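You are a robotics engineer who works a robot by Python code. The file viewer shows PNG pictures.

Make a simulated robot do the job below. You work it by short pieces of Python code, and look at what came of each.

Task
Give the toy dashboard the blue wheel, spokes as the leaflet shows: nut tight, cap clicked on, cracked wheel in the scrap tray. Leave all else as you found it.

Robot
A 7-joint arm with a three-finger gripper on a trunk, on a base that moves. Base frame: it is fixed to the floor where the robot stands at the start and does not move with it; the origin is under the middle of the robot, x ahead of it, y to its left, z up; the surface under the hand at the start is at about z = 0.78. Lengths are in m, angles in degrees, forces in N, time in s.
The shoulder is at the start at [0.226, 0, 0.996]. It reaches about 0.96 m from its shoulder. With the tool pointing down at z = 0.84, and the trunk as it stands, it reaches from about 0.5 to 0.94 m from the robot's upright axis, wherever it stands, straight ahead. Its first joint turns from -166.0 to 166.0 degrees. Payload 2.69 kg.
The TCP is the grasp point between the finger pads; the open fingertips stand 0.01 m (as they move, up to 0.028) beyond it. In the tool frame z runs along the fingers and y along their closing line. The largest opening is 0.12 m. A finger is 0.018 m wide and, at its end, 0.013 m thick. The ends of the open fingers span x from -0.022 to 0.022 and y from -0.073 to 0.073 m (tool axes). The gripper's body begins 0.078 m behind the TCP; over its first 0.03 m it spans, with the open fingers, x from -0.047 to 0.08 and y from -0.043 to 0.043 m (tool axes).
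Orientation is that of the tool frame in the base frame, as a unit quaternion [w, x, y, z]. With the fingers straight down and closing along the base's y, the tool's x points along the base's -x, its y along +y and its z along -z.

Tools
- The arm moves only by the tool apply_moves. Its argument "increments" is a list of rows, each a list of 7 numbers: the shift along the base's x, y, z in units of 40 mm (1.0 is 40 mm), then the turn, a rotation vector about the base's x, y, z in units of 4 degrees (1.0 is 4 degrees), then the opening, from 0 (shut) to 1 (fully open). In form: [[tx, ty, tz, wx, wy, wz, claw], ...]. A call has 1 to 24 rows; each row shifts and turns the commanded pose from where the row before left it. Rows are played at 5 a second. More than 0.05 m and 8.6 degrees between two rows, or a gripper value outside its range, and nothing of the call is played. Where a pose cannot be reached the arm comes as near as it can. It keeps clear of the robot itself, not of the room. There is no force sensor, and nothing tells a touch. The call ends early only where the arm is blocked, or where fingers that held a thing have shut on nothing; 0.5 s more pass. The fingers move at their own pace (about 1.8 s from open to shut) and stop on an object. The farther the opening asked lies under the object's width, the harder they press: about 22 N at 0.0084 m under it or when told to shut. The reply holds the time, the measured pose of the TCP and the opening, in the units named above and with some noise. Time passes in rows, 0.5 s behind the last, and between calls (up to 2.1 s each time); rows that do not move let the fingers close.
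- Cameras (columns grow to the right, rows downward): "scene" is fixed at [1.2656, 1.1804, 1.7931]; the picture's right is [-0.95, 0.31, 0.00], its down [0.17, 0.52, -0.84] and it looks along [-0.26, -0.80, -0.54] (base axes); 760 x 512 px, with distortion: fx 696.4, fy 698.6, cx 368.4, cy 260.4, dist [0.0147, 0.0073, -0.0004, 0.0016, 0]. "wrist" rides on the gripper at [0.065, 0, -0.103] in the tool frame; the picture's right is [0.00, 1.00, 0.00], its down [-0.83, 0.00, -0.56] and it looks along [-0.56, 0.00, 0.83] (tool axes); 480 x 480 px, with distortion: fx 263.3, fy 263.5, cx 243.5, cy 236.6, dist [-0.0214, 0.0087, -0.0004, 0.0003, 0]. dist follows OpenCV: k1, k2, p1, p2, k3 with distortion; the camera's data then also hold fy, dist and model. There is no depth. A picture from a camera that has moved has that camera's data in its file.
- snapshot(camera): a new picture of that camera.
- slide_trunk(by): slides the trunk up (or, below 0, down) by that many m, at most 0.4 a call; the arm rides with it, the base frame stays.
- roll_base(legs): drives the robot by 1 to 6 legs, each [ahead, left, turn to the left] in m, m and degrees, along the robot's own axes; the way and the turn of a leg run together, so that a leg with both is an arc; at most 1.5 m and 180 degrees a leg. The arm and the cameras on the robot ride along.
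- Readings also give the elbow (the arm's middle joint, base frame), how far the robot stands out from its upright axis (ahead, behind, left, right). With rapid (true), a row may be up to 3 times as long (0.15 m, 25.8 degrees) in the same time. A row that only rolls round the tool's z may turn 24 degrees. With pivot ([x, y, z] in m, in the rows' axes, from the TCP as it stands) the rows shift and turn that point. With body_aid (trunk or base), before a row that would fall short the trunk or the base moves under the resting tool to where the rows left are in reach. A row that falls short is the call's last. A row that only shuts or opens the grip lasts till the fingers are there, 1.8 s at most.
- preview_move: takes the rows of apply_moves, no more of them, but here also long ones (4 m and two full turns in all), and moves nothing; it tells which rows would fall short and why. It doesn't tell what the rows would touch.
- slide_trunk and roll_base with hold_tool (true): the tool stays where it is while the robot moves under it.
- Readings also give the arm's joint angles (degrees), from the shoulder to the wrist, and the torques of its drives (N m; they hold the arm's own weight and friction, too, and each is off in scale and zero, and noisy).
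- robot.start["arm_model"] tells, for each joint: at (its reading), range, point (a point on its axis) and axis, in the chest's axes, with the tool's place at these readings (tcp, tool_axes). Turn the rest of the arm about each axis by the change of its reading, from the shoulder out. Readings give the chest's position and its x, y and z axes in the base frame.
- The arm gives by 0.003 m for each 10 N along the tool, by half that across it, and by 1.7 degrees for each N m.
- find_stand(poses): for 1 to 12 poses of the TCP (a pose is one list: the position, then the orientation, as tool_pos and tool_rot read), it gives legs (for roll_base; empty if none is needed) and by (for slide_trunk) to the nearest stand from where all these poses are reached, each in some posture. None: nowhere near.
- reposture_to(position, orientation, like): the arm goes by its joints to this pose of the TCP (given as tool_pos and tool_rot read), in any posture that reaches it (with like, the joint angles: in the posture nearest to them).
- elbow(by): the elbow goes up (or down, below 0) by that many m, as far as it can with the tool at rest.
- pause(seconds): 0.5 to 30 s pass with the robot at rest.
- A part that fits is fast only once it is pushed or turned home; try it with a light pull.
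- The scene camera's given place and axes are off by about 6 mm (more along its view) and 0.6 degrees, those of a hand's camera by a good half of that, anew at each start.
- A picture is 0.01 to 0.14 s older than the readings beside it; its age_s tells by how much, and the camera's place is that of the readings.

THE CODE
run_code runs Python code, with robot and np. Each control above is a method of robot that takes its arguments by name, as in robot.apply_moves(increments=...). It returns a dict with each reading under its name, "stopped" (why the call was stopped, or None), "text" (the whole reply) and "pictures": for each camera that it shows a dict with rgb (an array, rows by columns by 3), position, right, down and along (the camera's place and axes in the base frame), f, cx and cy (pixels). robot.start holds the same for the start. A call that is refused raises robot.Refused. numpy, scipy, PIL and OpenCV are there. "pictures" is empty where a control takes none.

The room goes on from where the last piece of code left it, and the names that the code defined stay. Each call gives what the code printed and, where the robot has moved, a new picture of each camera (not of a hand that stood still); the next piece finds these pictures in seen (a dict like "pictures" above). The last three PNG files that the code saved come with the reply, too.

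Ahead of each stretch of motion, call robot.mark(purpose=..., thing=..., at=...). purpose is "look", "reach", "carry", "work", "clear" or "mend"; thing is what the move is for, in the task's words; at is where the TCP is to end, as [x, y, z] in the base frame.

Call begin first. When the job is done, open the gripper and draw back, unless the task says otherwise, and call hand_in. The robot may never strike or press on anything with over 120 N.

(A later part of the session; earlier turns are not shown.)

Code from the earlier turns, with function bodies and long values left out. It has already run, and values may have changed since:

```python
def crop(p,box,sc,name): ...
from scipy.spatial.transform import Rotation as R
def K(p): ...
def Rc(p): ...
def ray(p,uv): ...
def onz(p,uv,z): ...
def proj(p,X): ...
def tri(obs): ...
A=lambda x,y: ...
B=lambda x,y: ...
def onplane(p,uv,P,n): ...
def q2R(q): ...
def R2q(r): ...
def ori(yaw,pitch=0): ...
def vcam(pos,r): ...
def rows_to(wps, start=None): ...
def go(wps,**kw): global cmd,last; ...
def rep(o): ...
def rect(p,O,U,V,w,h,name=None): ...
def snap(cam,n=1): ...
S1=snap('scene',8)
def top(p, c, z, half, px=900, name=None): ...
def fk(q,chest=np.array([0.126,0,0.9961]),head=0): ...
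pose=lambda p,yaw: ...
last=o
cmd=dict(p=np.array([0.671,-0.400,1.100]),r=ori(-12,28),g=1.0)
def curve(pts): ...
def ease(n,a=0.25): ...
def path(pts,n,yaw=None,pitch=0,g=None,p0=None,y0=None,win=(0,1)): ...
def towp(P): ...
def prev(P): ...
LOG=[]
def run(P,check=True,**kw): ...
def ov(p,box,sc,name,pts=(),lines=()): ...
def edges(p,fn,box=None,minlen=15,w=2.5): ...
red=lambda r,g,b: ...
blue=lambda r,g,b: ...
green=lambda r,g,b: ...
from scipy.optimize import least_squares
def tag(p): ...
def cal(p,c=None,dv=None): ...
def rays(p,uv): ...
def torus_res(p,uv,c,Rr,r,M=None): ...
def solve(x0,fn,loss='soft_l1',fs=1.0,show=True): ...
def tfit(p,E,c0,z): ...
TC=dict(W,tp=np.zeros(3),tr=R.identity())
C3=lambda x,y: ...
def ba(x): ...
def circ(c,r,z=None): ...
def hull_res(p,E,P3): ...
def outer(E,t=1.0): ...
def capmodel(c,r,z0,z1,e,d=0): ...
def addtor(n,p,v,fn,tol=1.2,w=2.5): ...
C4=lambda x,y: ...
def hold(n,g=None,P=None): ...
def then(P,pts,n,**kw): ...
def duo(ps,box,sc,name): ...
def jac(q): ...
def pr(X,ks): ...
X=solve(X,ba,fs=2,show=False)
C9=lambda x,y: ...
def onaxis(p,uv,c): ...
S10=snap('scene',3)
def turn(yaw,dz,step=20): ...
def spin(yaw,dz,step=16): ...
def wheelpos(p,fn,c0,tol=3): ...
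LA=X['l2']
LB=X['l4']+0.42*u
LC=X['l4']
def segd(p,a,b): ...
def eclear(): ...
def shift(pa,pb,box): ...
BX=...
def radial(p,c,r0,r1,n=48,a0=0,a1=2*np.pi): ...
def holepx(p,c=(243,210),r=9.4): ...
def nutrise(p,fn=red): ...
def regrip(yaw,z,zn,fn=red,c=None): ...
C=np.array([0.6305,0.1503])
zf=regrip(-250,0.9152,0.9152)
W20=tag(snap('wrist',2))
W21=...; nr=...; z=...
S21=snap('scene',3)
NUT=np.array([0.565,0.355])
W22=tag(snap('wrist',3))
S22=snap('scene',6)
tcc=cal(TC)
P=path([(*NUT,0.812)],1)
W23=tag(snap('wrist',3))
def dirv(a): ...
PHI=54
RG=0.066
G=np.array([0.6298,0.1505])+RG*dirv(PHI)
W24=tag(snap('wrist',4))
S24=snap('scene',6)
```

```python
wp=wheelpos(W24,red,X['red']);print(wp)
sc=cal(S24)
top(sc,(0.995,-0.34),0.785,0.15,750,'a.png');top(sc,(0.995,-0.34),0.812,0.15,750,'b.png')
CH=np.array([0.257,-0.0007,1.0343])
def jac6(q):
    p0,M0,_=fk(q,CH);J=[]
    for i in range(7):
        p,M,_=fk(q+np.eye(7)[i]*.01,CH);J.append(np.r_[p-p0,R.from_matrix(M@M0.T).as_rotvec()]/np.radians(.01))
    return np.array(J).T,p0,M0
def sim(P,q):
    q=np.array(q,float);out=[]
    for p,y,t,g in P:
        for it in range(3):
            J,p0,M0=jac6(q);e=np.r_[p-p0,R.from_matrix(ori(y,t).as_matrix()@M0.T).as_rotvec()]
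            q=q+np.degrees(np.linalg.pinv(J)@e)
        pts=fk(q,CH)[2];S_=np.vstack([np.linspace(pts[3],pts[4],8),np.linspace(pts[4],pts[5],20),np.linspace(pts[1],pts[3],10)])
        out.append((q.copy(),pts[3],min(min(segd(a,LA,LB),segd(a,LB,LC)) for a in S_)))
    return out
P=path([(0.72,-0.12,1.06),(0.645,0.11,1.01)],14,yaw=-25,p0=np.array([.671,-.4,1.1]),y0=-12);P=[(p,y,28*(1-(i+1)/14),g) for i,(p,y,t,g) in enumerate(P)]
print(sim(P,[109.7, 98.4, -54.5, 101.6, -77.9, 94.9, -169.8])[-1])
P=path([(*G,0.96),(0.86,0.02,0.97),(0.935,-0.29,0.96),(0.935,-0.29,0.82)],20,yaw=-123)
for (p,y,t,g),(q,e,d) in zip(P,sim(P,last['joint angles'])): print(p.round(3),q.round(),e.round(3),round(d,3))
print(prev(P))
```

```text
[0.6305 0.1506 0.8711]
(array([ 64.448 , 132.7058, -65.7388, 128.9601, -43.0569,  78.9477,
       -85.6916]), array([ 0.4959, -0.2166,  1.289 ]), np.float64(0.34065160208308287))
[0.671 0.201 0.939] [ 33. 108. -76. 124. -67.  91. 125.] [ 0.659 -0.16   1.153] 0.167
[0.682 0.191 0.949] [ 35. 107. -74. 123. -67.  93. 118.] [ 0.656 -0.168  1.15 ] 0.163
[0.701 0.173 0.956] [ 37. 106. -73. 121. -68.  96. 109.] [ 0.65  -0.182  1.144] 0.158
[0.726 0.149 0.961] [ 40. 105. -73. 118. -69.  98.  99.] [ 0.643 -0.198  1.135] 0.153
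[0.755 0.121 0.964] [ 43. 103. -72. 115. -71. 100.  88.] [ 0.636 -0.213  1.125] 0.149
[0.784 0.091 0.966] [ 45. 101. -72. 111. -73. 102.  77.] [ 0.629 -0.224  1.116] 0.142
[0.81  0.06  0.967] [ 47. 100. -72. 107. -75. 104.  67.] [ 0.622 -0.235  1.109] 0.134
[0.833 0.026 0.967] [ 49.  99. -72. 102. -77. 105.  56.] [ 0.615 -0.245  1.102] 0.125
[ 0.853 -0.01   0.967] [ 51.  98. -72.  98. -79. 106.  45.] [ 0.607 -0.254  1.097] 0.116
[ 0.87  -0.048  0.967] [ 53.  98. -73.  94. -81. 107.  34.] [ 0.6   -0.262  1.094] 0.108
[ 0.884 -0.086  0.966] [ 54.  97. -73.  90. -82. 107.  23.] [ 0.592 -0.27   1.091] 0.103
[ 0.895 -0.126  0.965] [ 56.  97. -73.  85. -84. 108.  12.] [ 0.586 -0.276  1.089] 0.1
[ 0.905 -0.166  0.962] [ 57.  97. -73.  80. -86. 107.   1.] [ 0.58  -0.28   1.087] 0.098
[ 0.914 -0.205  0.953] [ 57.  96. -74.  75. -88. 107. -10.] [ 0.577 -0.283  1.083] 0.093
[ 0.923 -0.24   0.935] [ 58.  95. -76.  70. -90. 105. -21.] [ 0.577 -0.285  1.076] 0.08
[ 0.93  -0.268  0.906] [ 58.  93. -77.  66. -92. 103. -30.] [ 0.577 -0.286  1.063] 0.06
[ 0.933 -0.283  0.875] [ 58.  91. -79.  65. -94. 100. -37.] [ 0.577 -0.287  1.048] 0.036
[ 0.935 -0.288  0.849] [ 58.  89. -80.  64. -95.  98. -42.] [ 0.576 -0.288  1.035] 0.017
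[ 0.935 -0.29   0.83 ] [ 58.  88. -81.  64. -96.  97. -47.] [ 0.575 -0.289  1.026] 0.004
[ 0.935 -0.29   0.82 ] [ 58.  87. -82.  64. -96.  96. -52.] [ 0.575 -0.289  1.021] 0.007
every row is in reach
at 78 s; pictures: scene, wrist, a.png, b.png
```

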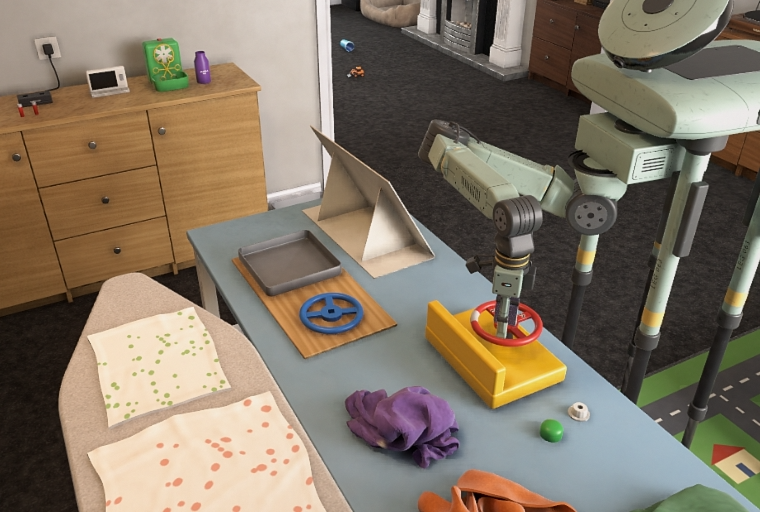

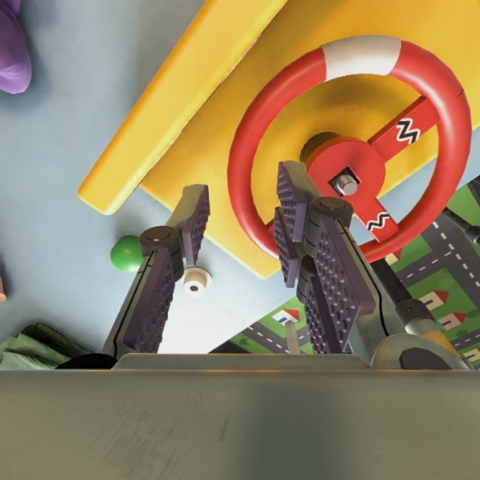

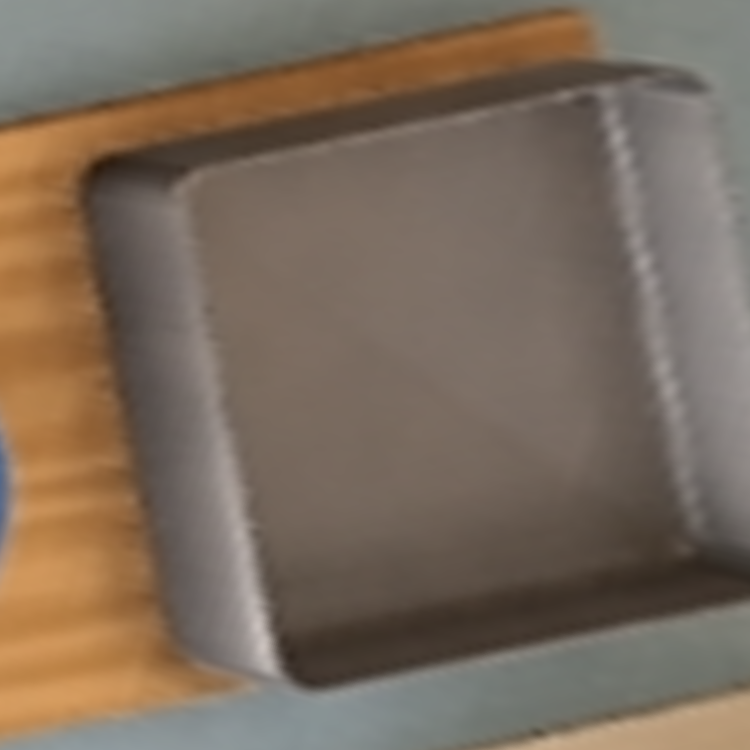

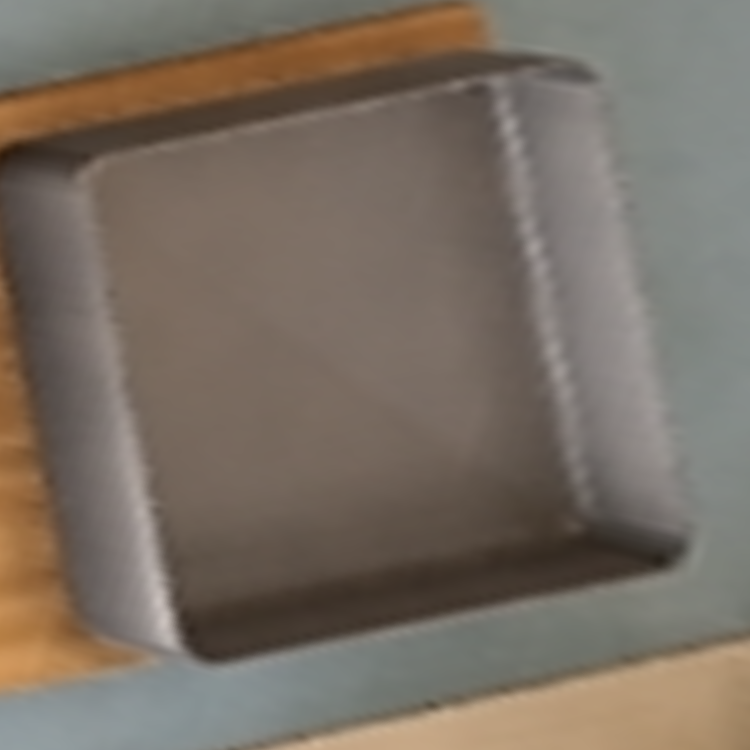

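```python
def clear(q):
    pts=fk(q,CH)[2];S_=np.vstack([np.linspace(pts[3],pts[4],8),np.linspace(pts[4],pts[5],30),np.linspace(pts[1],pts[3],10)])
    return min(min(segd(a,LA,LB),segd(a,LB,LC)) for a in S_)
def ik(p,yaw,q,q3):
    def f(v):
        qq=np.insert(v,2,q3);pp,M,_=fk(qq,CH);return np.r_[pp-p,R.from_matrix(ori(yaw).as_matrix()@M.T).as_rotvec()]
    r=least_squares(f,np.delete(q,2));return np.insert(r.x,2,q3)
for ph,cen in [(147,(0.99,-0.333)),(135,(0.998,-0.334)),(120,(1.0,-0.34))]:
    p=np.r_[np.array(cen)+RG*dirv(ph),0.815];q=np.array([58,87,-82,64,-96,96,-52.])
    print(ph,p)
    for q3 in (-60,-45,-30,-15,0,15):
        q=ik(p,ph-270,q,q3);print('  ',q.round(),fk(q,CH)[2][3].round(3),round(clear(q),3))
for p in [(0.93,-0.15,0.96),(0.945,-0.22,0.95),(0.95,-0.287,0.95),(0.93,-0.1,0.92)]:
    q=np.array([58,87,-82,64,-96,96,-52.]);print(p)
    for q3 in (-75,-45,-30,-15,0):
        q=ik(np.array(p),-135,q,q3);print('  ',q.round(),fk(q,CH)[2][3].round(3),round(clear(q),3))
```

```text
147 [ 0.9346 -0.2971  0.815 ]
   [  54.   74.  -60.   63. -119.  108.  -57.] [ 0.587 -0.268  0.955] 0.044
   [  49.   68.  -45.   63. -134.  115.  -62.] [ 0.601 -0.243  0.922] 0.028
   [  42.   63.  -30.   63. -149.  119.  -69.] [ 0.617 -0.214  0.9  ] 0.006
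   [  35.   61.  -15.   63. -165.  122.  -76.] [ 0.633 -0.183  0.887] 0.037
   [  27.   60.    0.   63. -180.  123.  -84.] [ 0.649 -0.151  0.883] 0.066
   [  19.   61.   15.   63. -195.  122.  -92.] [ 0.666 -0.119  0.887] 0.089
135 [ 0.9513 -0.2873  0.815 ]
   [  51.   76.  -60.   60. -119.  107.  -45.] [ 0.602 -0.257  0.962] 0.045
   [  46.   69.  -45.   59. -134.  113.  -50.] [ 0.614 -0.233  0.932] 0.018
   [  40.   65.  -30.   59. -149.  118.  -56.] [ 0.628 -0.206  0.91 ] 0.015
   [  33.   63.  -15.   59. -165.  120.  -63.] [ 0.643 -0.176  0.898] 0.045
   [  26.   62.    0.   59. -180.  121.  -71.] [ 0.657 -0.146  0.894] 0.074
   [  18.   63.   15.   59. -195.  120.  -78.] [ 0.672 -0.115  0.898] 0.097
120 [ 0.967  -0.2828  0.815 ]
   [  48.   77.  -60.   55. -119.  105.  -31.] [ 0.616 -0.245  0.971] 0.033
   [  44.   71.  -45.   55. -134.  111.  -36.] [ 0.627 -0.224  0.943] 0.008
   [  38.   67.  -30.   55. -149.  115.  -41.] [ 0.639 -0.199  0.924] 0.021
   [  32.   65.  -15.   55. -165.  118.  -48.] [ 0.652 -0.171  0.913] 0.05
   [  25.   64.    0.   55. -180.  119.  -55.] [ 0.665 -0.143  0.909] 0.077
   [  18.   65.   15.   55. -195.  118.  -62.] [ 0.678 -0.115  0.913] 0.101
(0.93, -0.15, 0.96)
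   [ 52.  98. -75.  75. -86. 106. -21.] [ 0.602 -0.261  1.092] 0.092
   [  41.   78.  -45.   75. -118.  128.  -26.] [ 0.643 -0.217  0.986] 0.024
   [  33.   72.  -30.   75. -137.  136.  -34.] [ 0.662 -0.178  0.954] 0.054
   [  24.   69.  -15.   75. -157.  141.  -46.] [ 0.679 -0.134  0.936] 0.092
   [  15.   68.    0.   75. -180.  143.  -60.] [ 0.692 -0.088  0.93 ] 0.125
(0.945, -0.22, 0.95)
   [ 53.  97. -75.  65. -90. 106. -32.] [ 0.6   -0.263  1.084] 0.084
   [  43.   80.  -45.   65. -123.  124.  -38.] [ 0.635 -0.229  0.999] 0.014
   [  36.   75.  -30.   65. -140.  131.  -45.] [ 0.654 -0.198  0.972] 0.016
   [  29.   72.  -15.   65. -160.  135.  -54.] [ 0.671 -0.162  0.956] 0.05
   [  20.   71.    0.   65. -180.  136.  -65.] [ 0.687 -0.124  0.951] 0.08
(0.95, -0.287, 0.95)
   [ 52.  97. -75.  53. -93. 106. -44.] [ 0.603 -0.261  1.087] 0.086
   [  45.   84.  -45.   53. -126.  120.  -49.] [ 0.631 -0.237  1.023] 0.031
   [  39.   80.  -30.   53. -143.  125.  -55.] [ 0.648 -0.213  1.001] 0.008
   [  33.   77.  -15.   53. -161.  128.  -62.] [ 0.664 -0.186  0.988] 0.01
   [  26.   76.    0.   53. -180.  129.  -71.] [ 0.68  -0.156  0.984] 0.036
(0.93, -0.1, 0.92)
   [ 50.  93. -75.  81. -90. 105. -13.] [ 0.616 -0.252  1.061] 0.057
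   [  38.   72.  -45.   81. -121.  128.  -20.] [ 0.649 -0.195  0.948] 0.056
   [  29.   66.  -30.   81. -139.  136.  -29.] [ 0.664 -0.152  0.916] 0.095
   [  20.   63.  -15.   81. -159.  141.  -41.] [ 0.676 -0.105  0.898] 0.137
   [  10.   61.    0.   81. -180.  142.  -55.] [ 0.685 -0.058  0.893] 0.166
at 78 s; pictures: none, as the robot has not moved
```

```python
for ph,cen in [(147,(0.99,-0.333)),(135,(0.998,-0.334)),(120,(1.0,-0.34)),(60,(0.99,-0.335))]:
    p=np.r_[np.array(cen)+RG*dirv(ph),0.815];q=np.array([58,87,-82,64,-96,96,-52.])
    print(ph,p)
    for q3 in (-100,-120,-135,-145):
        q=ik(p,ph-270,q,q3);print('  ',q.round(),fk(q,CH)[2][3].round(3),round(clear(q),3))
for p in [(0.93,-0.15,0.96),(0.945,-0.22,0.95),(0.95,-0.287,0.95),(0.95,-0.287,0.88),(0.93,-0.1,0.92),(0.909,-0.051,0.813),(0.909,-0.051,0.9),(0.8,0.1,0.96)]:
    q=np.array([58,87,-82,64,-96,96,-52.]);print(p)
    for q3 in (-85,-100,-120,-135,-145):
        q=ik(np.array(p),-135,q,q3);print('  ',q.round(),fk(q,CH)[2][3].round(3),round(clear(q),3))
pts=fk(LOG[[i for i,l in enumerate(LOG) if abs(l[0][2]-0.8125)<1e-5][0]][2]['joint angles'],CH)[2]
ov(S22,(420,150,650,370),4,'a.png',[proj(cal(S22),pts)],[proj(cal(S22),pts),proj(cal(S22),pts[3:6]-[0,0,.04])]);
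```

```text
147 [ 0.9346 -0.2971  0.815 ]
   [  58.   98. -100.   63.  -79.   85.  -53.] [ 0.574 -0.287  1.077] 0.02
   [  54.  109. -120.   63.  -59.   74.  -57.] [ 0.584 -0.264  1.133] 0.049
   [  49.  115. -135.   63.  -44.   67.  -63.] [ 0.597 -0.238  1.165] 0.067
   [  45.  118. -145.   63.  -34.   64.  -67.] [ 0.606 -0.219  1.18 ] 0.076
135 [ 0.9513 -0.2873  0.815 ]
   [  55.   97. -100.   60.  -79.   85.  -42.] [ 0.591 -0.274  1.074] 0.02
   [  51.  108. -120.   60.  -59.   75.  -46.] [ 0.599 -0.253  1.126] 0.051
   [  46.  114. -135.   60.  -44.   69.  -51.] [ 0.61  -0.229  1.155] 0.069
   [  42.  117. -145.   60.  -34.   66.  -55.] [ 0.618 -0.211  1.169] 0.079
120 [ 0.967  -0.2828  0.815 ]
   [  52.   97. -100.   55.  -79.   86.  -28.] [ 0.607 -0.26   1.07 ] 0.02
   [  48.  106. -120.   55.  -59.   77.  -32.] [ 0.614 -0.242  1.116] 0.05
   [  44.  111. -135.   55.  -44.   71.  -36.] [ 0.623 -0.221  1.143] 0.069
   [  40.  114. -145.   55.  -34.   68.  -40.] [ 0.63  -0.204  1.156] 0.08
60 [ 1.023  -0.2778  0.815 ]
   [  32.   93. -100.   19.  -80.   90.   17.] [ 0.68  -0.163  1.047] 0.022
   [  31.   96. -120.   19.  -60.   86.   16.] [ 0.681 -0.16   1.055] 0.032
   [  29.   98. -135.   19.  -45.   84.   14.] [ 0.683 -0.156  1.061] 0.042
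   [  28.   99. -145.   19.  -35.   83.   13.] [ 0.684 -0.153  1.064] 0.049
(0.93, -0.15, 0.96)
   [ 54. 105. -85.  75. -76.  99. -22.] [ 0.591 -0.258  1.133] 0.121
   [  53.  117. -100.   75.  -62.   88.  -26.] [ 0.579 -0.239  1.191] 0.159
   [  48.  129. -120.   75.  -44.   78.  -34.] [ 0.575 -0.195  1.247] 0.192
   [  41.  135. -135.   75.  -31.   73.  -40.] [ 0.577 -0.16   1.273] 0.207
   [  36.  138. -145.   75.  -24.   71.  -45.] [ 0.58  -0.137  1.285] 0.214
(0.945, -0.22, 0.95)
   [ 54. 103. -85.  65. -80. 100. -33.] [ 0.592 -0.262  1.118] 0.107
   [  53.  112. -100.   65.  -66.   91.  -35.] [ 0.585 -0.249  1.165] 0.138
   [  49.  123. -120.   65.  -47.   81.  -42.] [ 0.585 -0.216  1.215] 0.166
   [  43.  129. -135.   65.  -34.   77.  -47.] [ 0.589 -0.186  1.241] 0.18
   [  39.  132. -145.   65.  -26.   74.  -51.] [ 0.594 -0.166  1.252] 0.187
(0.95, -0.287, 0.95)
   [ 53. 102. -85.  53. -83. 101. -44.] [ 0.597 -0.26   1.112] 0.104
   [  53.  109. -100.   53.  -69.   94.  -46.] [ 0.592 -0.251  1.148] 0.128
   [  49.  118. -120.   53.  -50.   86.  -50.] [ 0.593 -0.227  1.188] 0.153
   [  45.  123. -135.   53.  -37.   82.  -55.] [ 0.599 -0.205  1.21 ] 0.166
   [  41.  126. -145.   53.  -28.   79.  -58.] [ 0.604 -0.188  1.22 ] 0.172
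(0.95, -0.287, 0.88)
   [ 55.  95. -85.  58. -88.  97. -41.] [ 0.591 -0.274  1.07 ] 0.049
   [  55.  104. -100.   58.  -73.   89.  -43.] [ 0.589 -0.267  1.112] 0.074
   [  51.  113. -120.   58.  -54.   80.  -47.] [ 0.594 -0.243  1.16 ] 0.101
   [  46.  119. -135.   58.  -40.   74.  -52.] [ 0.602 -0.219  1.187] 0.117
   [  42.  122. -145.   58.  -31.   72.  -56.] [ 0.609 -0.201  1.199] 0.124
(0.93, -0.1, 0.92)
   [ 51. 101. -85.  81. -80.  97. -14.] [ 0.606 -0.253  1.107] 0.09
   [  51.  114. -100.   81.  -65.   85.  -18.] [ 0.595 -0.235  1.174] 0.136
   [  45.  127. -120.   81.  -46.   73.  -26.] [ 0.589 -0.188  1.238] 0.18
   [  38.  134. -135.   81.  -33.   67.  -34.] [ 0.59  -0.149  1.268] 0.201
   [  32.  138. -145.   81.  -25.   65.  -38.] [ 0.591 -0.124  1.28 ] 0.211
(0.909, -0.051, 0.813)
   [ 51.  87. -85.  91. -93.  95.  -5.] [ 0.613 -0.256  1.018] 0.038
   [  50.  102. -100.   91.  -78.   80.   -6.] [ 0.611 -0.249  1.104] 0.065
   [  43.  119. -120.   91.  -58.   63.  -13.] [ 0.613 -0.201  1.193] 0.128
   [  36.  127. -135.   91.  -43.   55.  -21.] [ 0.616 -0.155  1.234] 0.162
   [  29.  131. -145.   91.  -33.   51.  -27.] [ 0.619 -0.125  1.251] 0.179
(0.909, -0.051, 0.9)
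   [ 50. 100. -85.  89. -80.  95.  -6.] [ 0.61  -0.251  1.097] 0.085
   [  50.  114. -100.   89.  -66.   81.  -10.] [ 0.598 -0.231  1.175] 0.139
   [  43.  129. -120.   89.  -46.   68.  -19.] [ 0.589 -0.177  1.248] 0.192
   [  35.  137. -135.   89.  -33.   62.  -27.] [ 0.588 -0.134  1.279] 0.215
   [  29.  140. -145.   89.  -25.   59.  -32.] [ 0.588 -0.107  1.292] 0.225
(0.8, 0.1, 0.96)
   [ 46. 117. -85. 108. -62.  86.  17.] [ 0.604 -0.204  1.203] 0.213
   [  45.  137. -100.  108.  -46.   70.    6.] [ 0.56  -0.153  1.292] 0.298
   [  35.  152. -120.  108.  -28.   61.   -9.] [ 0.525 -0.081  1.345] 0.346
   [  24.  158. -135.  108.  -18.   58.  -17.] [ 0.511 -0.043  1.359] 0.359
   [  17.  160. -145.  108.  -13.   57.  -21.] [ 0.505 -0.024  1.364] 0.363
at 78 s; pictures: a.png
```

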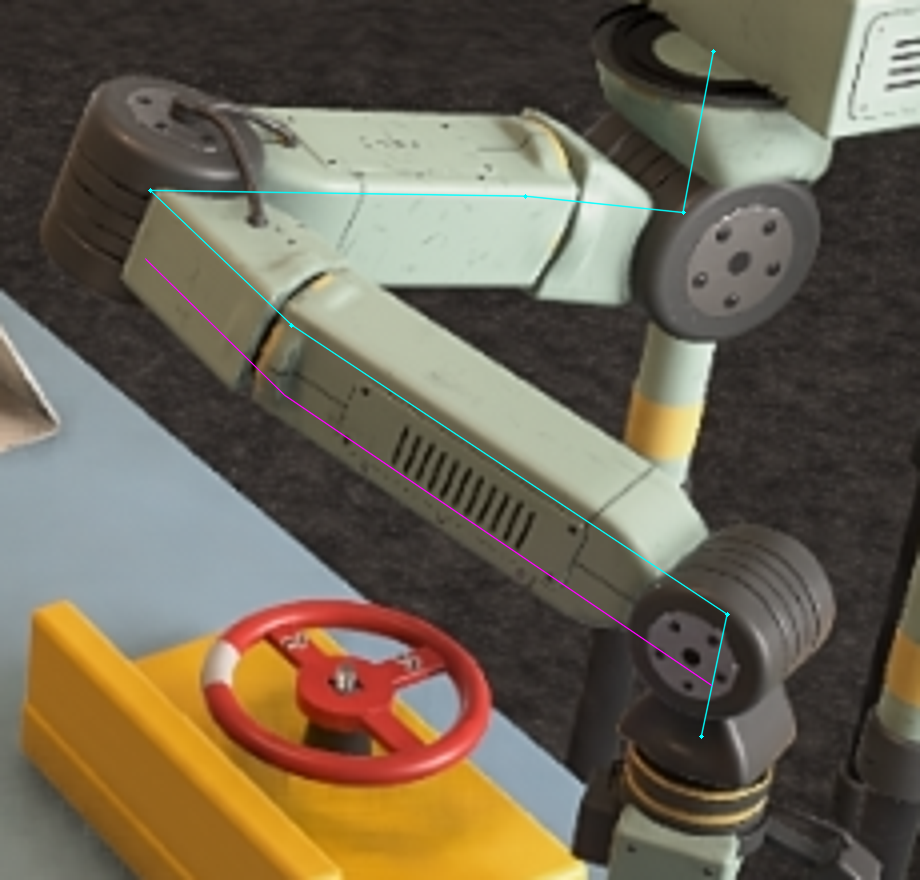

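```python
G=np.array([0.6303,0.1505])+RG*dirv(PHI)
robot.mark(purpose='reach',thing='cracked wheel',at=[*G,0.8925])
P=path([(*G,0.8925)],4,g=0.032/.12);run(P+hold(1,0,P))
W25=tag(snap('wrist',4));S25=snap('scene',3);print(wheelpos(W25,red,X['red']))
robot.mark(purpose='work',thing='cracked wheel',at=[*G,0.93])
run(path([(*G,0.93)],7))
W26=tag(snap('wrist',4));S26=snap('scene',3);print(wheelpos(W26,red,X['red']+[0,0,.0375]))
duo([W25,W26],(200,20,480,320),2.3,'a.png');duo([S25,S26],(420,250,580,415),4,'b.png')
```

```text
t 80.0 stopped None pos [0.6696, 0.2039, 0.8929] err mm [0.5 0.  0.4] rot err [ 0.22 -0.07 -0.36] gap 0.0201
  q [33.1, 106.2, -81.9, 127.1, -72.4, 86.3, 130.9] tau [-0.5, 12.54, 10.81, -2.46, 0.24, 0.08, -0.19] elbow [0.6597, -0.1583, 1.1417]
[0.6301 0.1508 0.8714]
t 81.7 stopped None pos [0.6698, 0.2042, 0.9316] err mm [0.7 0.3 1.6] rot err [ 0.33 -0.11 -0.36] gap 0.0201
  q [33.6, 108.7, -77.2, 125.3, -67.6, 89.0, 129.9] tau [-0.7, 12.77, 10.29, -3.75, 0.3, 0.22, -0.17] elbow [0.6591, -0.1599, 1.1594]
[0.6301 0.1507 0.9089]
at 82 s; pictures: scene, wrist, a.png, b.png
```

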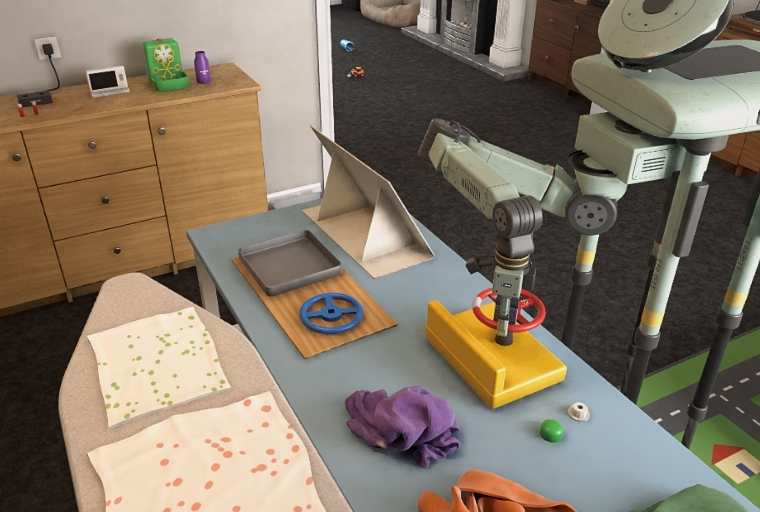

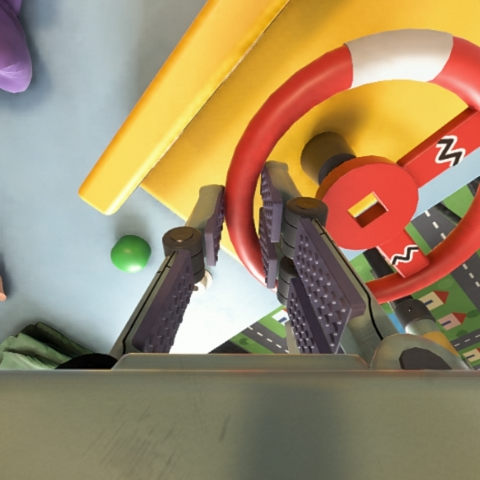

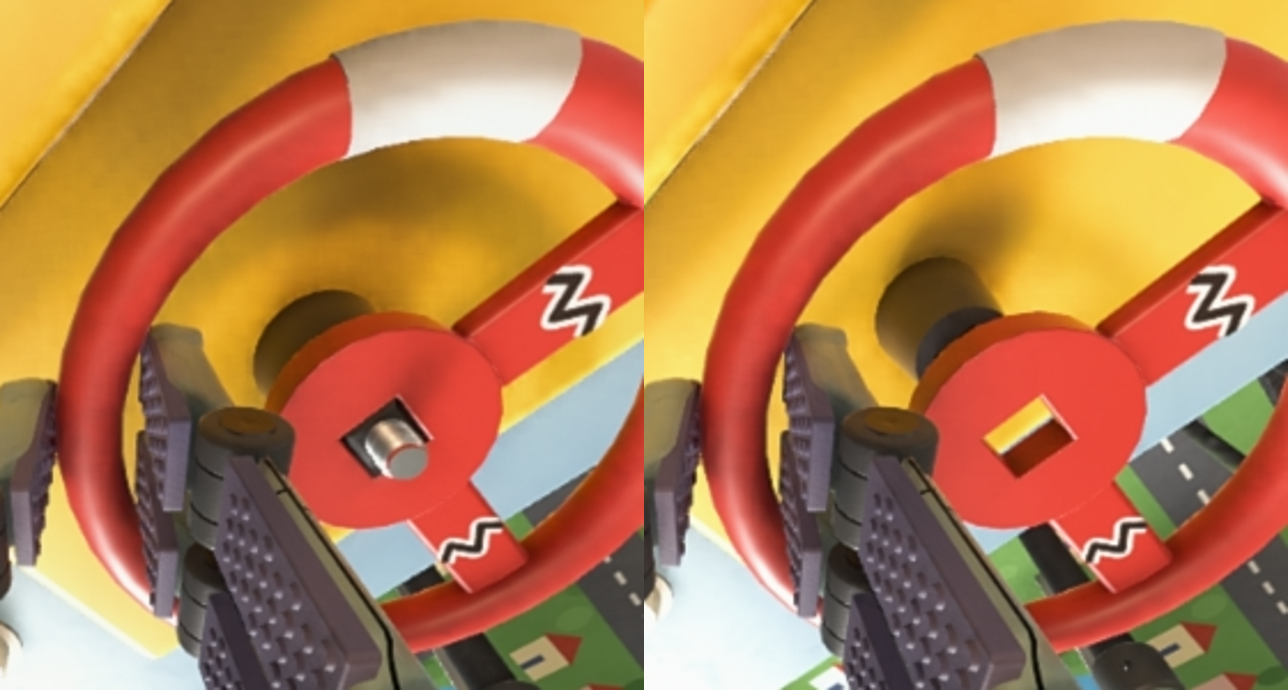

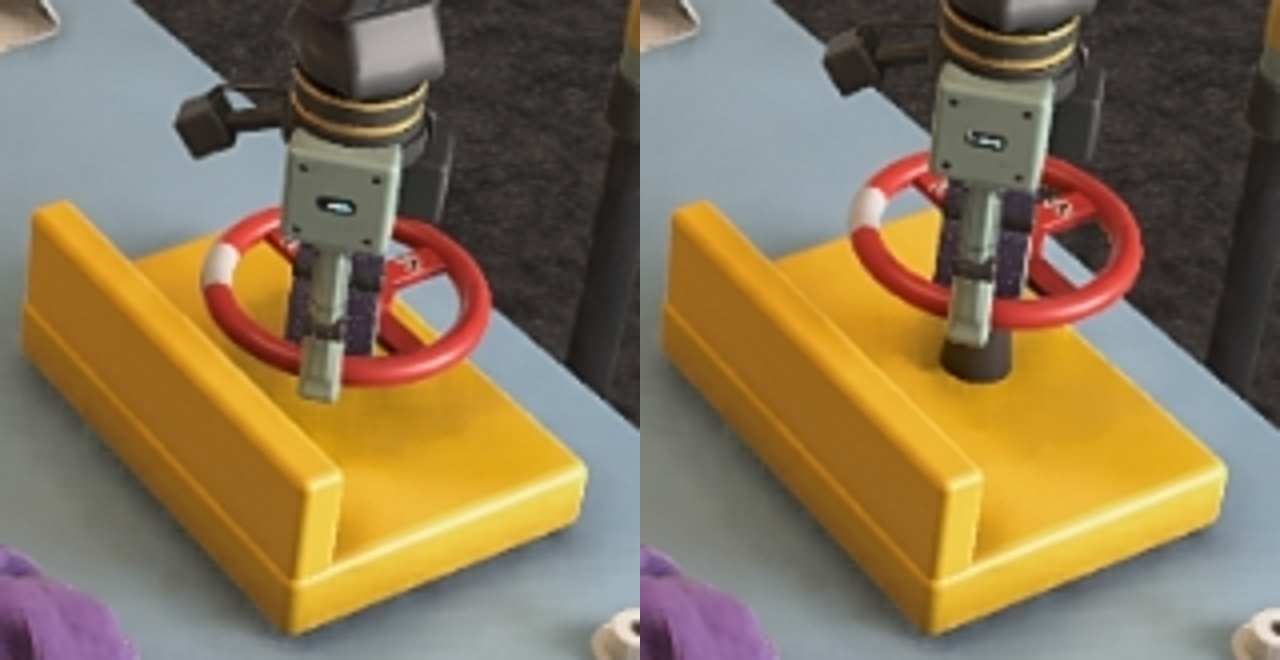

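```python
TW=np.array([0.998,-0.336]);T=TW+RG*dirv(135);print(T)
robot.mark(purpose='carry',thing='cracked wheel',at=[*T,0.816])
P=path([(0.68,0.195,0.985),(0.90,0.03,0.99),(*T,0.975)],17,yaw=-135,win=(0,.8))
run(P);print(clear(np.array(last['joint angles'])),last['chest position'])
W27=tag(snap('wrist',4));S27=snap('scene',6)
top(cal(W27),(1.0,-0.3),0.785,0.2,800,'a.png');crop(S27,(480,300,540,360),13,'b.png')
```

```text
[ 0.9513 -0.2893]
t 85.5 stopped None pos [0.9512, -0.2898, 0.9764] err mm [-0.1 -0.5  1.4] rot err [ 0.44  0.43 -0.44] gap 0.0201
  q [50.9, 103.3, -83.3, 48.2, -83.9, 104.2, -45.8] tau [0.16, 24.14, 8.69, -0.46, 0.17, 0.01, -0.14] elbow [0.6057, -0.2481, 1.1224]
0.1178866829573884 [0.258, 0.0, 1.0344]
at 86 s; pictures: scene, wrist, a.png, b.png
```

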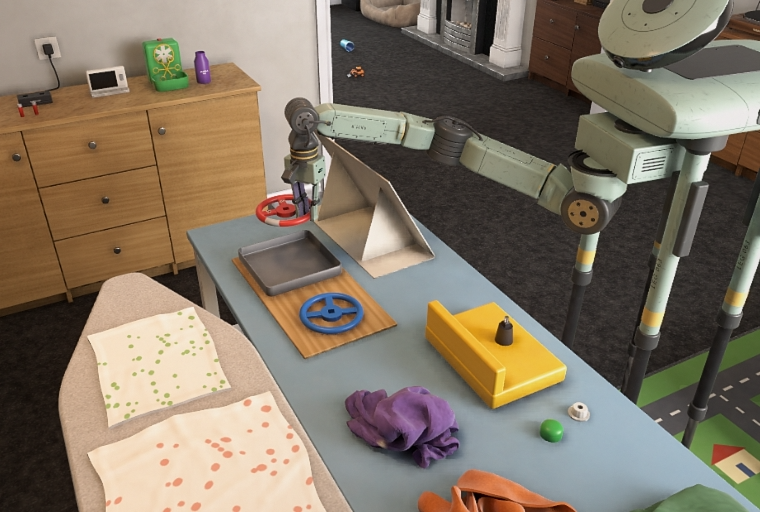

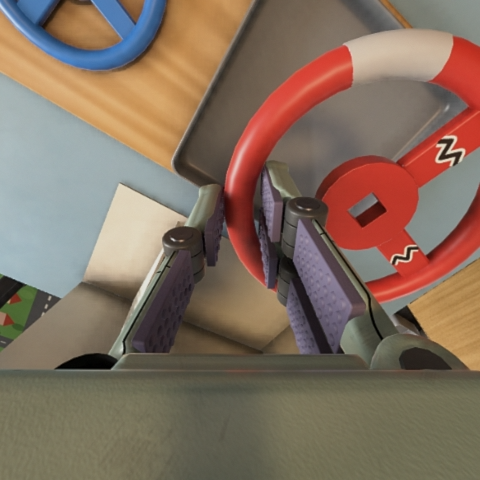

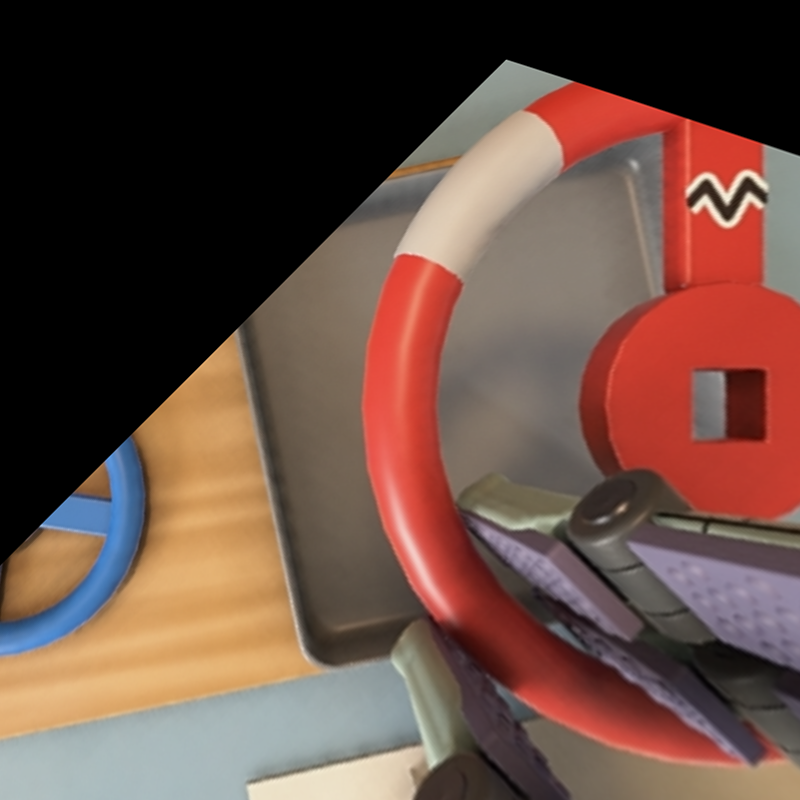

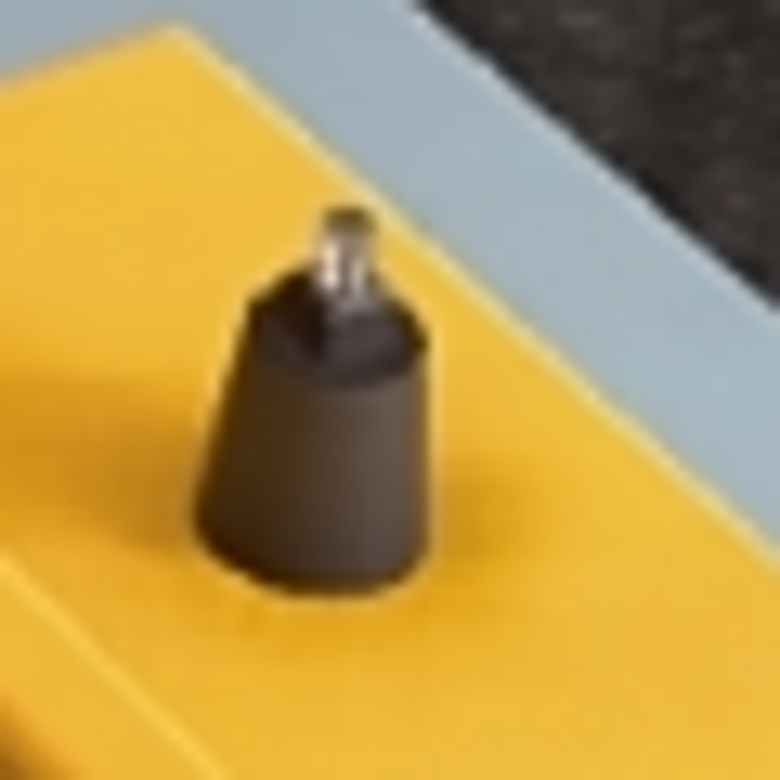

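```python
o=robot.elbow(by=0.11);last=o;print(o['text']);rep(o);print(clear(np.array(o['joint angles'])))
TW=np.array([0.994,-0.331]);T=TW+RG*dirv(135)
if o['joint angles'][2]<-115:
    run(path([(*T,0.885)],5));print(clear(np.array(last['joint angles'])),last['chest position'])
W28=tag(snap('wrist',4));S28=snap('scene',4)
top(cal(W28),(1.0,-0.3),0.81,0.2,800,'a.png');crop(S28,(230,90,490,310),4,'b.png')
```

```text
time: 87.1
tool_pos: [0.9514, -0.289, 0.9744]
tool_rot: [-0.003, 0.924, 0.382, 0.001]
finger_gap: 0.0201
joint angles: [45.1, 122.0, -130.0, 48.5, -40.3, 86.9, -54.8]
joint torques: [0.3, 23.78, 6.31, -6.63, 0.16, 0.07, -0.11]
elbow: [0.6013, -0.2034, 1.2068]
out of reach, approached as far as the arm can: row 1
trunk travel left (down, up): [-0.612, 0.001]
robot x, y, heading: [0.13, -0.0011, -0.0]
stands out: [0.89, 0.306, 0.306, 0.338]
chest position: [0.258, 0.0002, 1.034]
chest axes: [[1.0, 0.0, -0.0001], [0.0, 1.0, -0.0002], [0.0001, 0.0002, 1.0]]
t 87.1 stopped None pos [0.9514, -0.289, 0.9744] err mm [ 0.1  0.3 -0.6] rot err [ 0.36  0.03 -0.08] gap 0.0201
  q [45.1, 122.0, -130.0, 48.5, -40.3, 86.9, -54.8] tau [0.3, 23.78, 6.31, -6.63, 0.16, 0.07, -0.11] elbow [0.6013, -0.2034, 1.2068]
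0.17731462976417625
t 88.5 stopped None pos [0.9467, -0.2847, 0.8862] err mm [-0.6 -0.4  1.2] rot err [ 0.32  0.13 -0.33] gap 0.0201
  q [51.9, 113.0, -117.7, 58.9, -55.5, 80.7, -46.4] tau [-0.72, 23.56, 8.34, -4.91, 0.35, 0.09, -0.24] elbow [0.5906, -0.2445, 1.1623]
0.102767272044831 [0.2574, 0.0002, 1.0357]
at 88 s; pictures: scene, wrist, a.png, b.png
```

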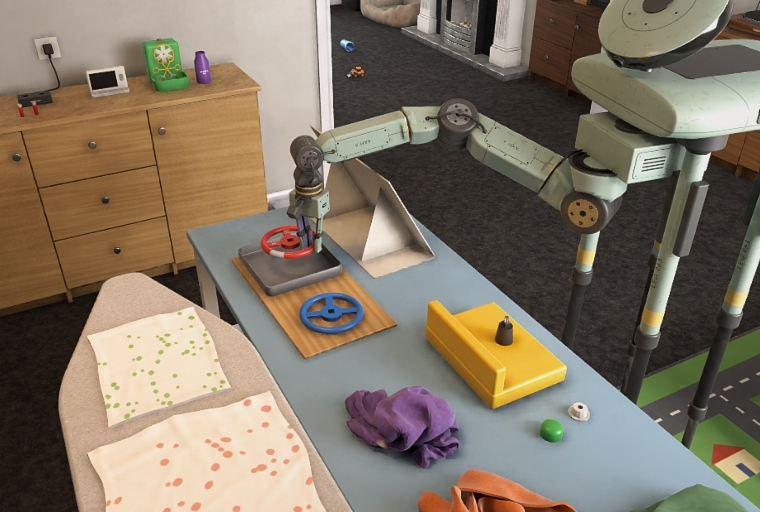

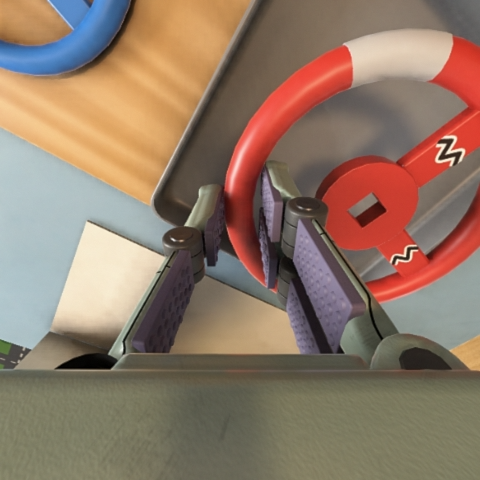

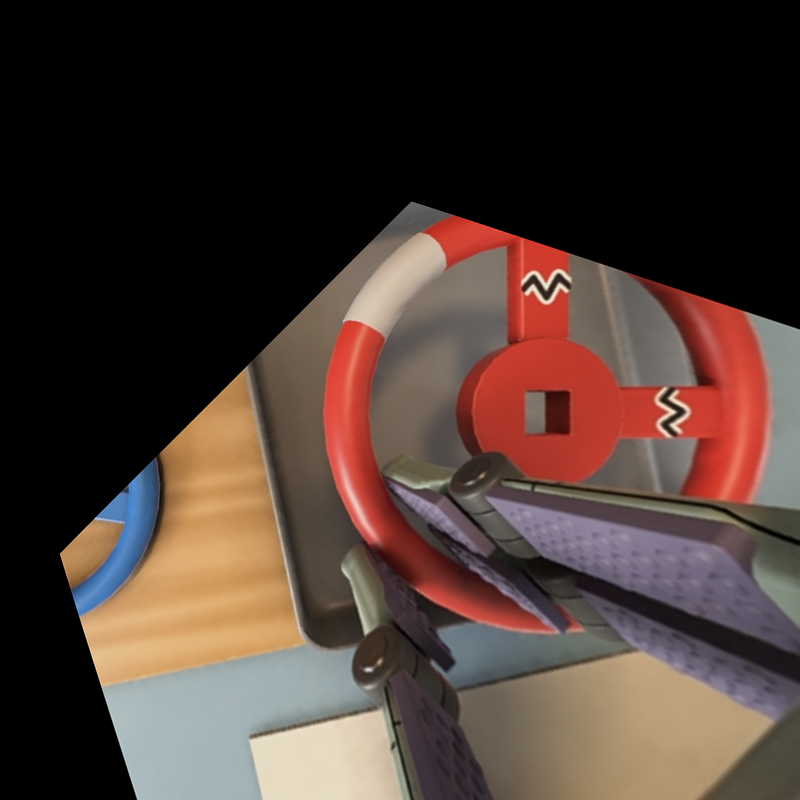

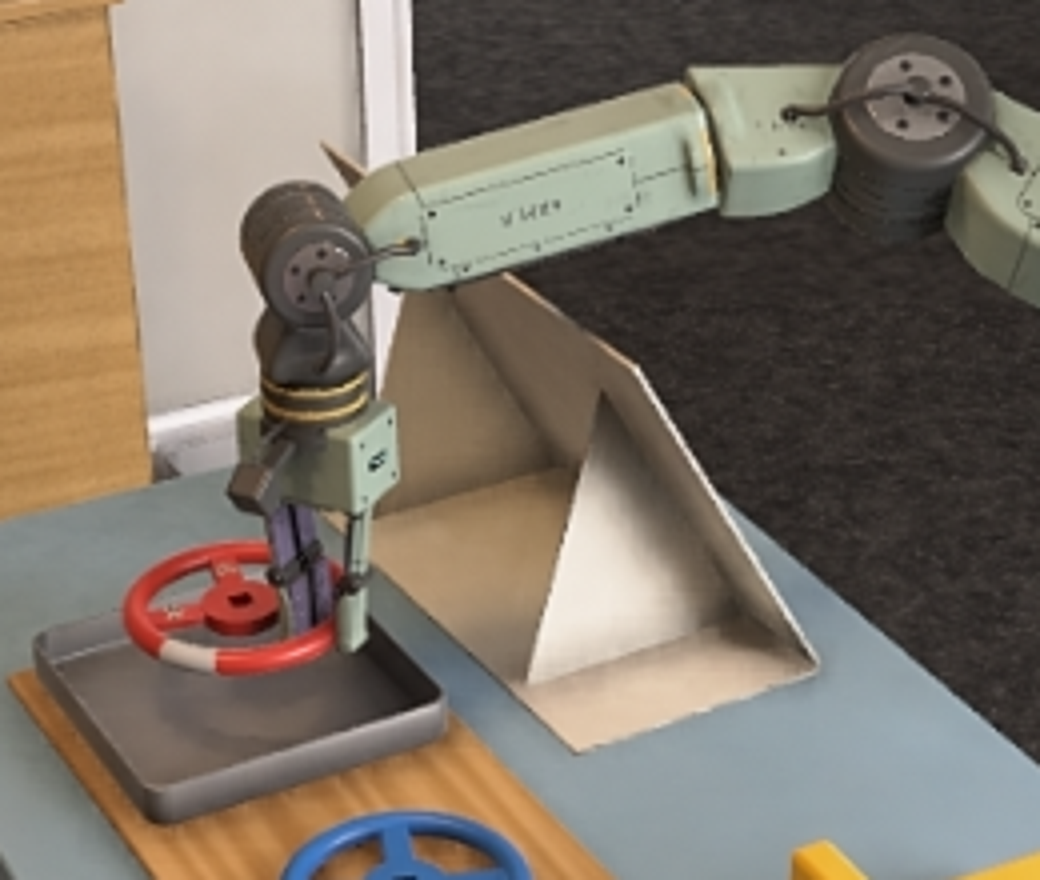

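```python
b27=wheelpos(W27,blue,X['blue'],5);b28=wheelpos(W28,blue,X['blue'],5);print(b27,b28,X['blue'])
robot.mark(purpose='carry',thing='cracked wheel',at=[*T,0.816])
run(path([(*T,0.85)],3));print(clear(np.array(last['joint angles'])))
o=robot.elbow(by=0.045);last=o;rep(o);print(clear(np.array(o['joint angles'])))
q=np.array(o['joint angles']);print([ (q3,clear(ik(np.r_[T,.815],-135,q,q3))) for q3 in (-125,-130,-135,-140)])
```

```text
[ 0.9501 -0.0971  0.7895] [ 0.9489 -0.0958  0.7897] [ 0.9509 -0.1021  0.7926]
t 89.9 stopped None pos [0.9484, -0.2845, 0.8503] err mm [ 1.1 -0.2  0.3] rot err [ 0.21  0.09 -0.33] gap 0.0201
  q [52.7, 108.9, -115.5, 60.1, -60.2, 79.2, -44.6] tau [-0.54, 23.09, 8.49, -4.3, 0.16, -0.04, -0.12] elbow [0.5917, -0.2553, 1.1353]
0.07220995560311792
t 90.9 stopped None pos [0.9486, -0.2843, 0.85] err mm [1.3 0.  0. ] rot err [ 0.23  0.34 -0.23] gap 0.0201
  q [45.6, 117.8, -137.5, 60.0, -39.0, 70.9, -52.0] tau [-0.37, 23.77, 6.15, -6.37, 0.16, -0.01, -0.11] elbow [0.6047, -0.218, 1.179]
0.0974745536542781
[(-125, np.float64(0.058354640211212505)), (-130, np.float64(0.06443845268063272)), (-135, np.float64(0.07007159753421958)), (-140, np.float64(0.07525789445910529))]
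at 91 s; pictures: scene, wrist
```

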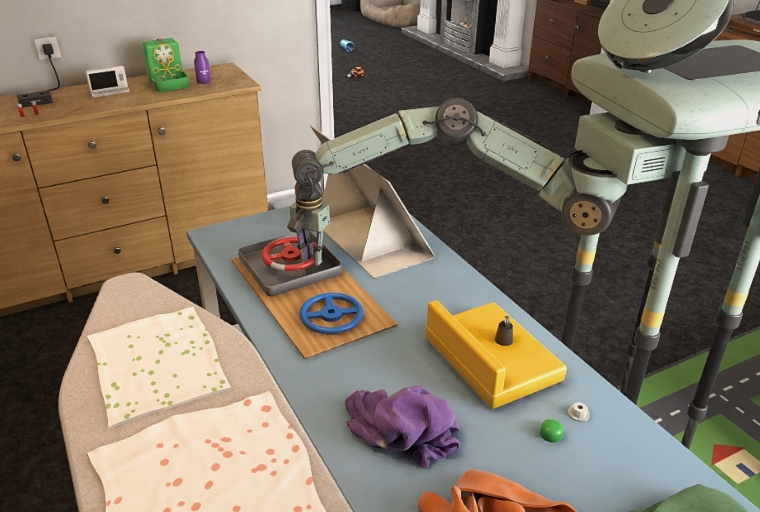

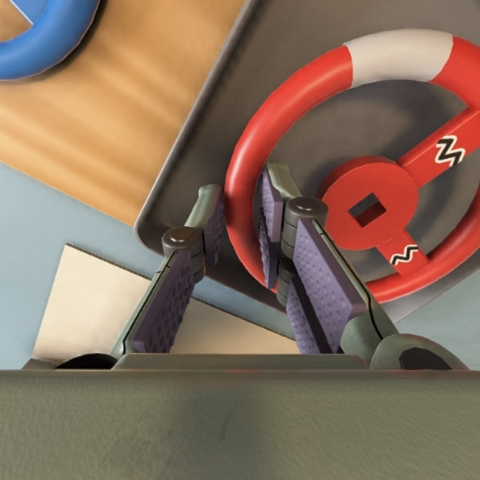

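```python
run(path([(*T,0.8135)],5));print(clear(np.array(last['joint angles'])))
W29=tag(snap('wrist',3));S29=snap('scene',4)
print(wheelpos(W29,red,np.r_[TW,.7924]),shift(S1,S29,(380,240,440,280)))
crop(S29,(230,110,490,310),4,'b.png')
```

```text
t 92.2 stopped None pos [0.9489, -0.2852, 0.8196] err mm [ 1.6 -0.9  6.1] rot err [ 0.11  0.04 -0.33] gap 0.0201
  q [48.5, 112.5, -130.1, 60.8, -48.5, 70.6, -48.2] tau [-0.49, 17.14, 4.95, -3.59, 0.28, 0.02, -0.19] elbow [0.6031, -0.24, 1.1513]
0.06645070883071316
[ 0.9936 -0.3313  0.7926] [-0.04  0.23]
at 92 s; pictures: scene, wrist, b.png
```

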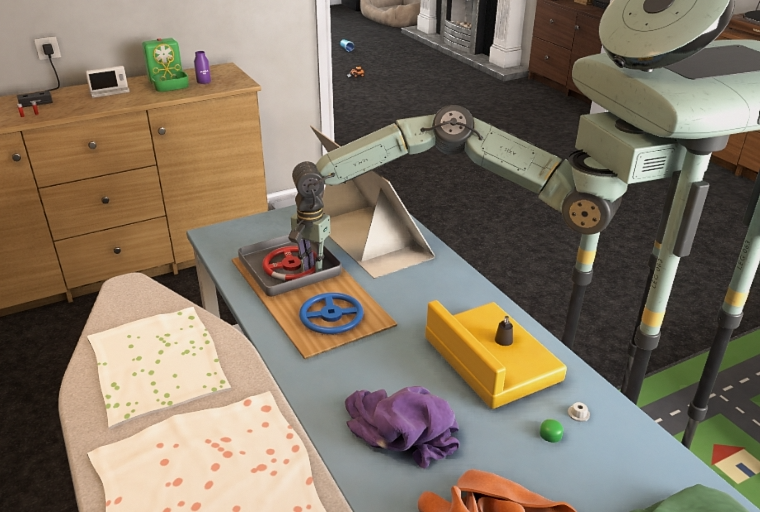

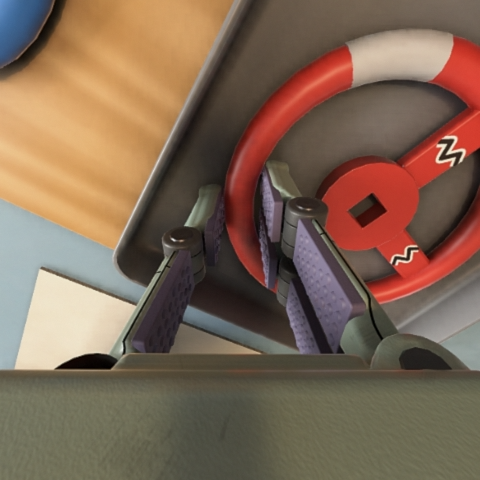

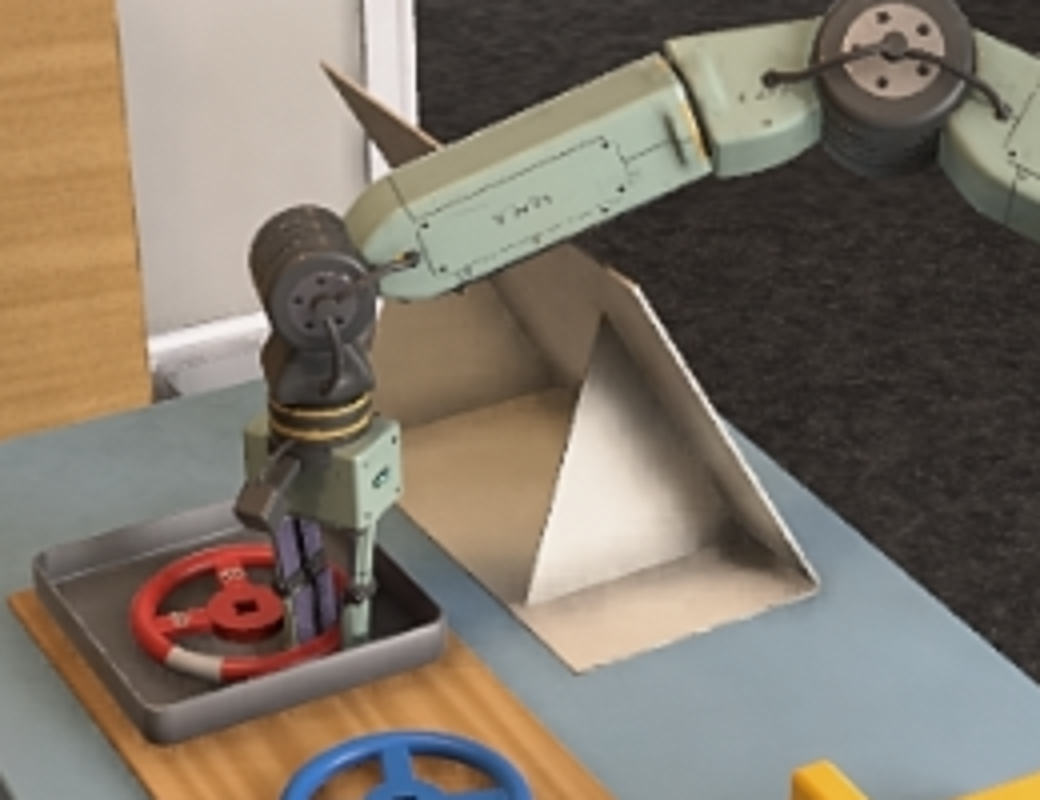

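```python
print(jac(last['joint angles'])[2])
robot.mark(purpose='clear',thing='cracked wheel',at=[*T,0.818])
P=path([(*T,0.818)],1);run(P+hold(1,0.034/.12,P))
W30=tag(snap('wrist',2));print(wheelpos(W30,red,np.r_[TW,.797]))
BW=np.array([0.95,-0.099]);PB=128;GB=BW+RG*dirv(PB)
robot.mark(purpose='reach',thing='blue wheel',at=[*GB,0.816])
run(path([(*T,0.905),(*GB,0.905),(*GB,0.865)],11,yaw=PB-270,win=(.3,1)))
print(clear(np.array(last['joint angles'])))
W31=tag(snap('wrist',4));S31=snap('scene',4)
b31=wheelpos(W31,blue,X['blue'],5);print(b31)
top(cal(W31),b31,b31[2]+.004,0.1,800,'a.png');print(shift(S1,S31,BX['leaf']))
```

```text
[ 0.      0.6049  0.2349 -0.2363  0.0002  0.0002  0.    ]
t 93.0 stopped None pos [0.9494, -0.2847, 0.8208] err mm [ 2.1 -0.4  2.8] rot err [ 0.    0.   -0.33] gap 0.034
  q [49.1, 112.0, -128.5, 60.8, -50.0, 71.3, -47.7] tau [-0.89, 20.18, 6.7, -4.56, 0.31, 0.08, -0.19] elbow [0.6017, -0.242, 1.1474]
[ 0.9942 -0.3301  0.7953]
t 96.3 stopped None pos [0.9101, -0.048, 0.8672] err mm [ 0.7 -1.   2.2] rot err [ 0.15 -0.07 -0.3 ] gap 0.034
  q [49.9, 107.4, -97.8, 89.9, -72.2, 82.5, 0.0] tau [-0.88, 18.3, 11.5, -3.06, 0.29, 0.18, -0.22] elbow [0.6054, -0.2396, 1.1363]
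0.10179202834277933
[ 0.9498 -0.0985  0.7933]
[-0.02 -0.08]
at 96 s; pictures: scene, wrist, a.png
```

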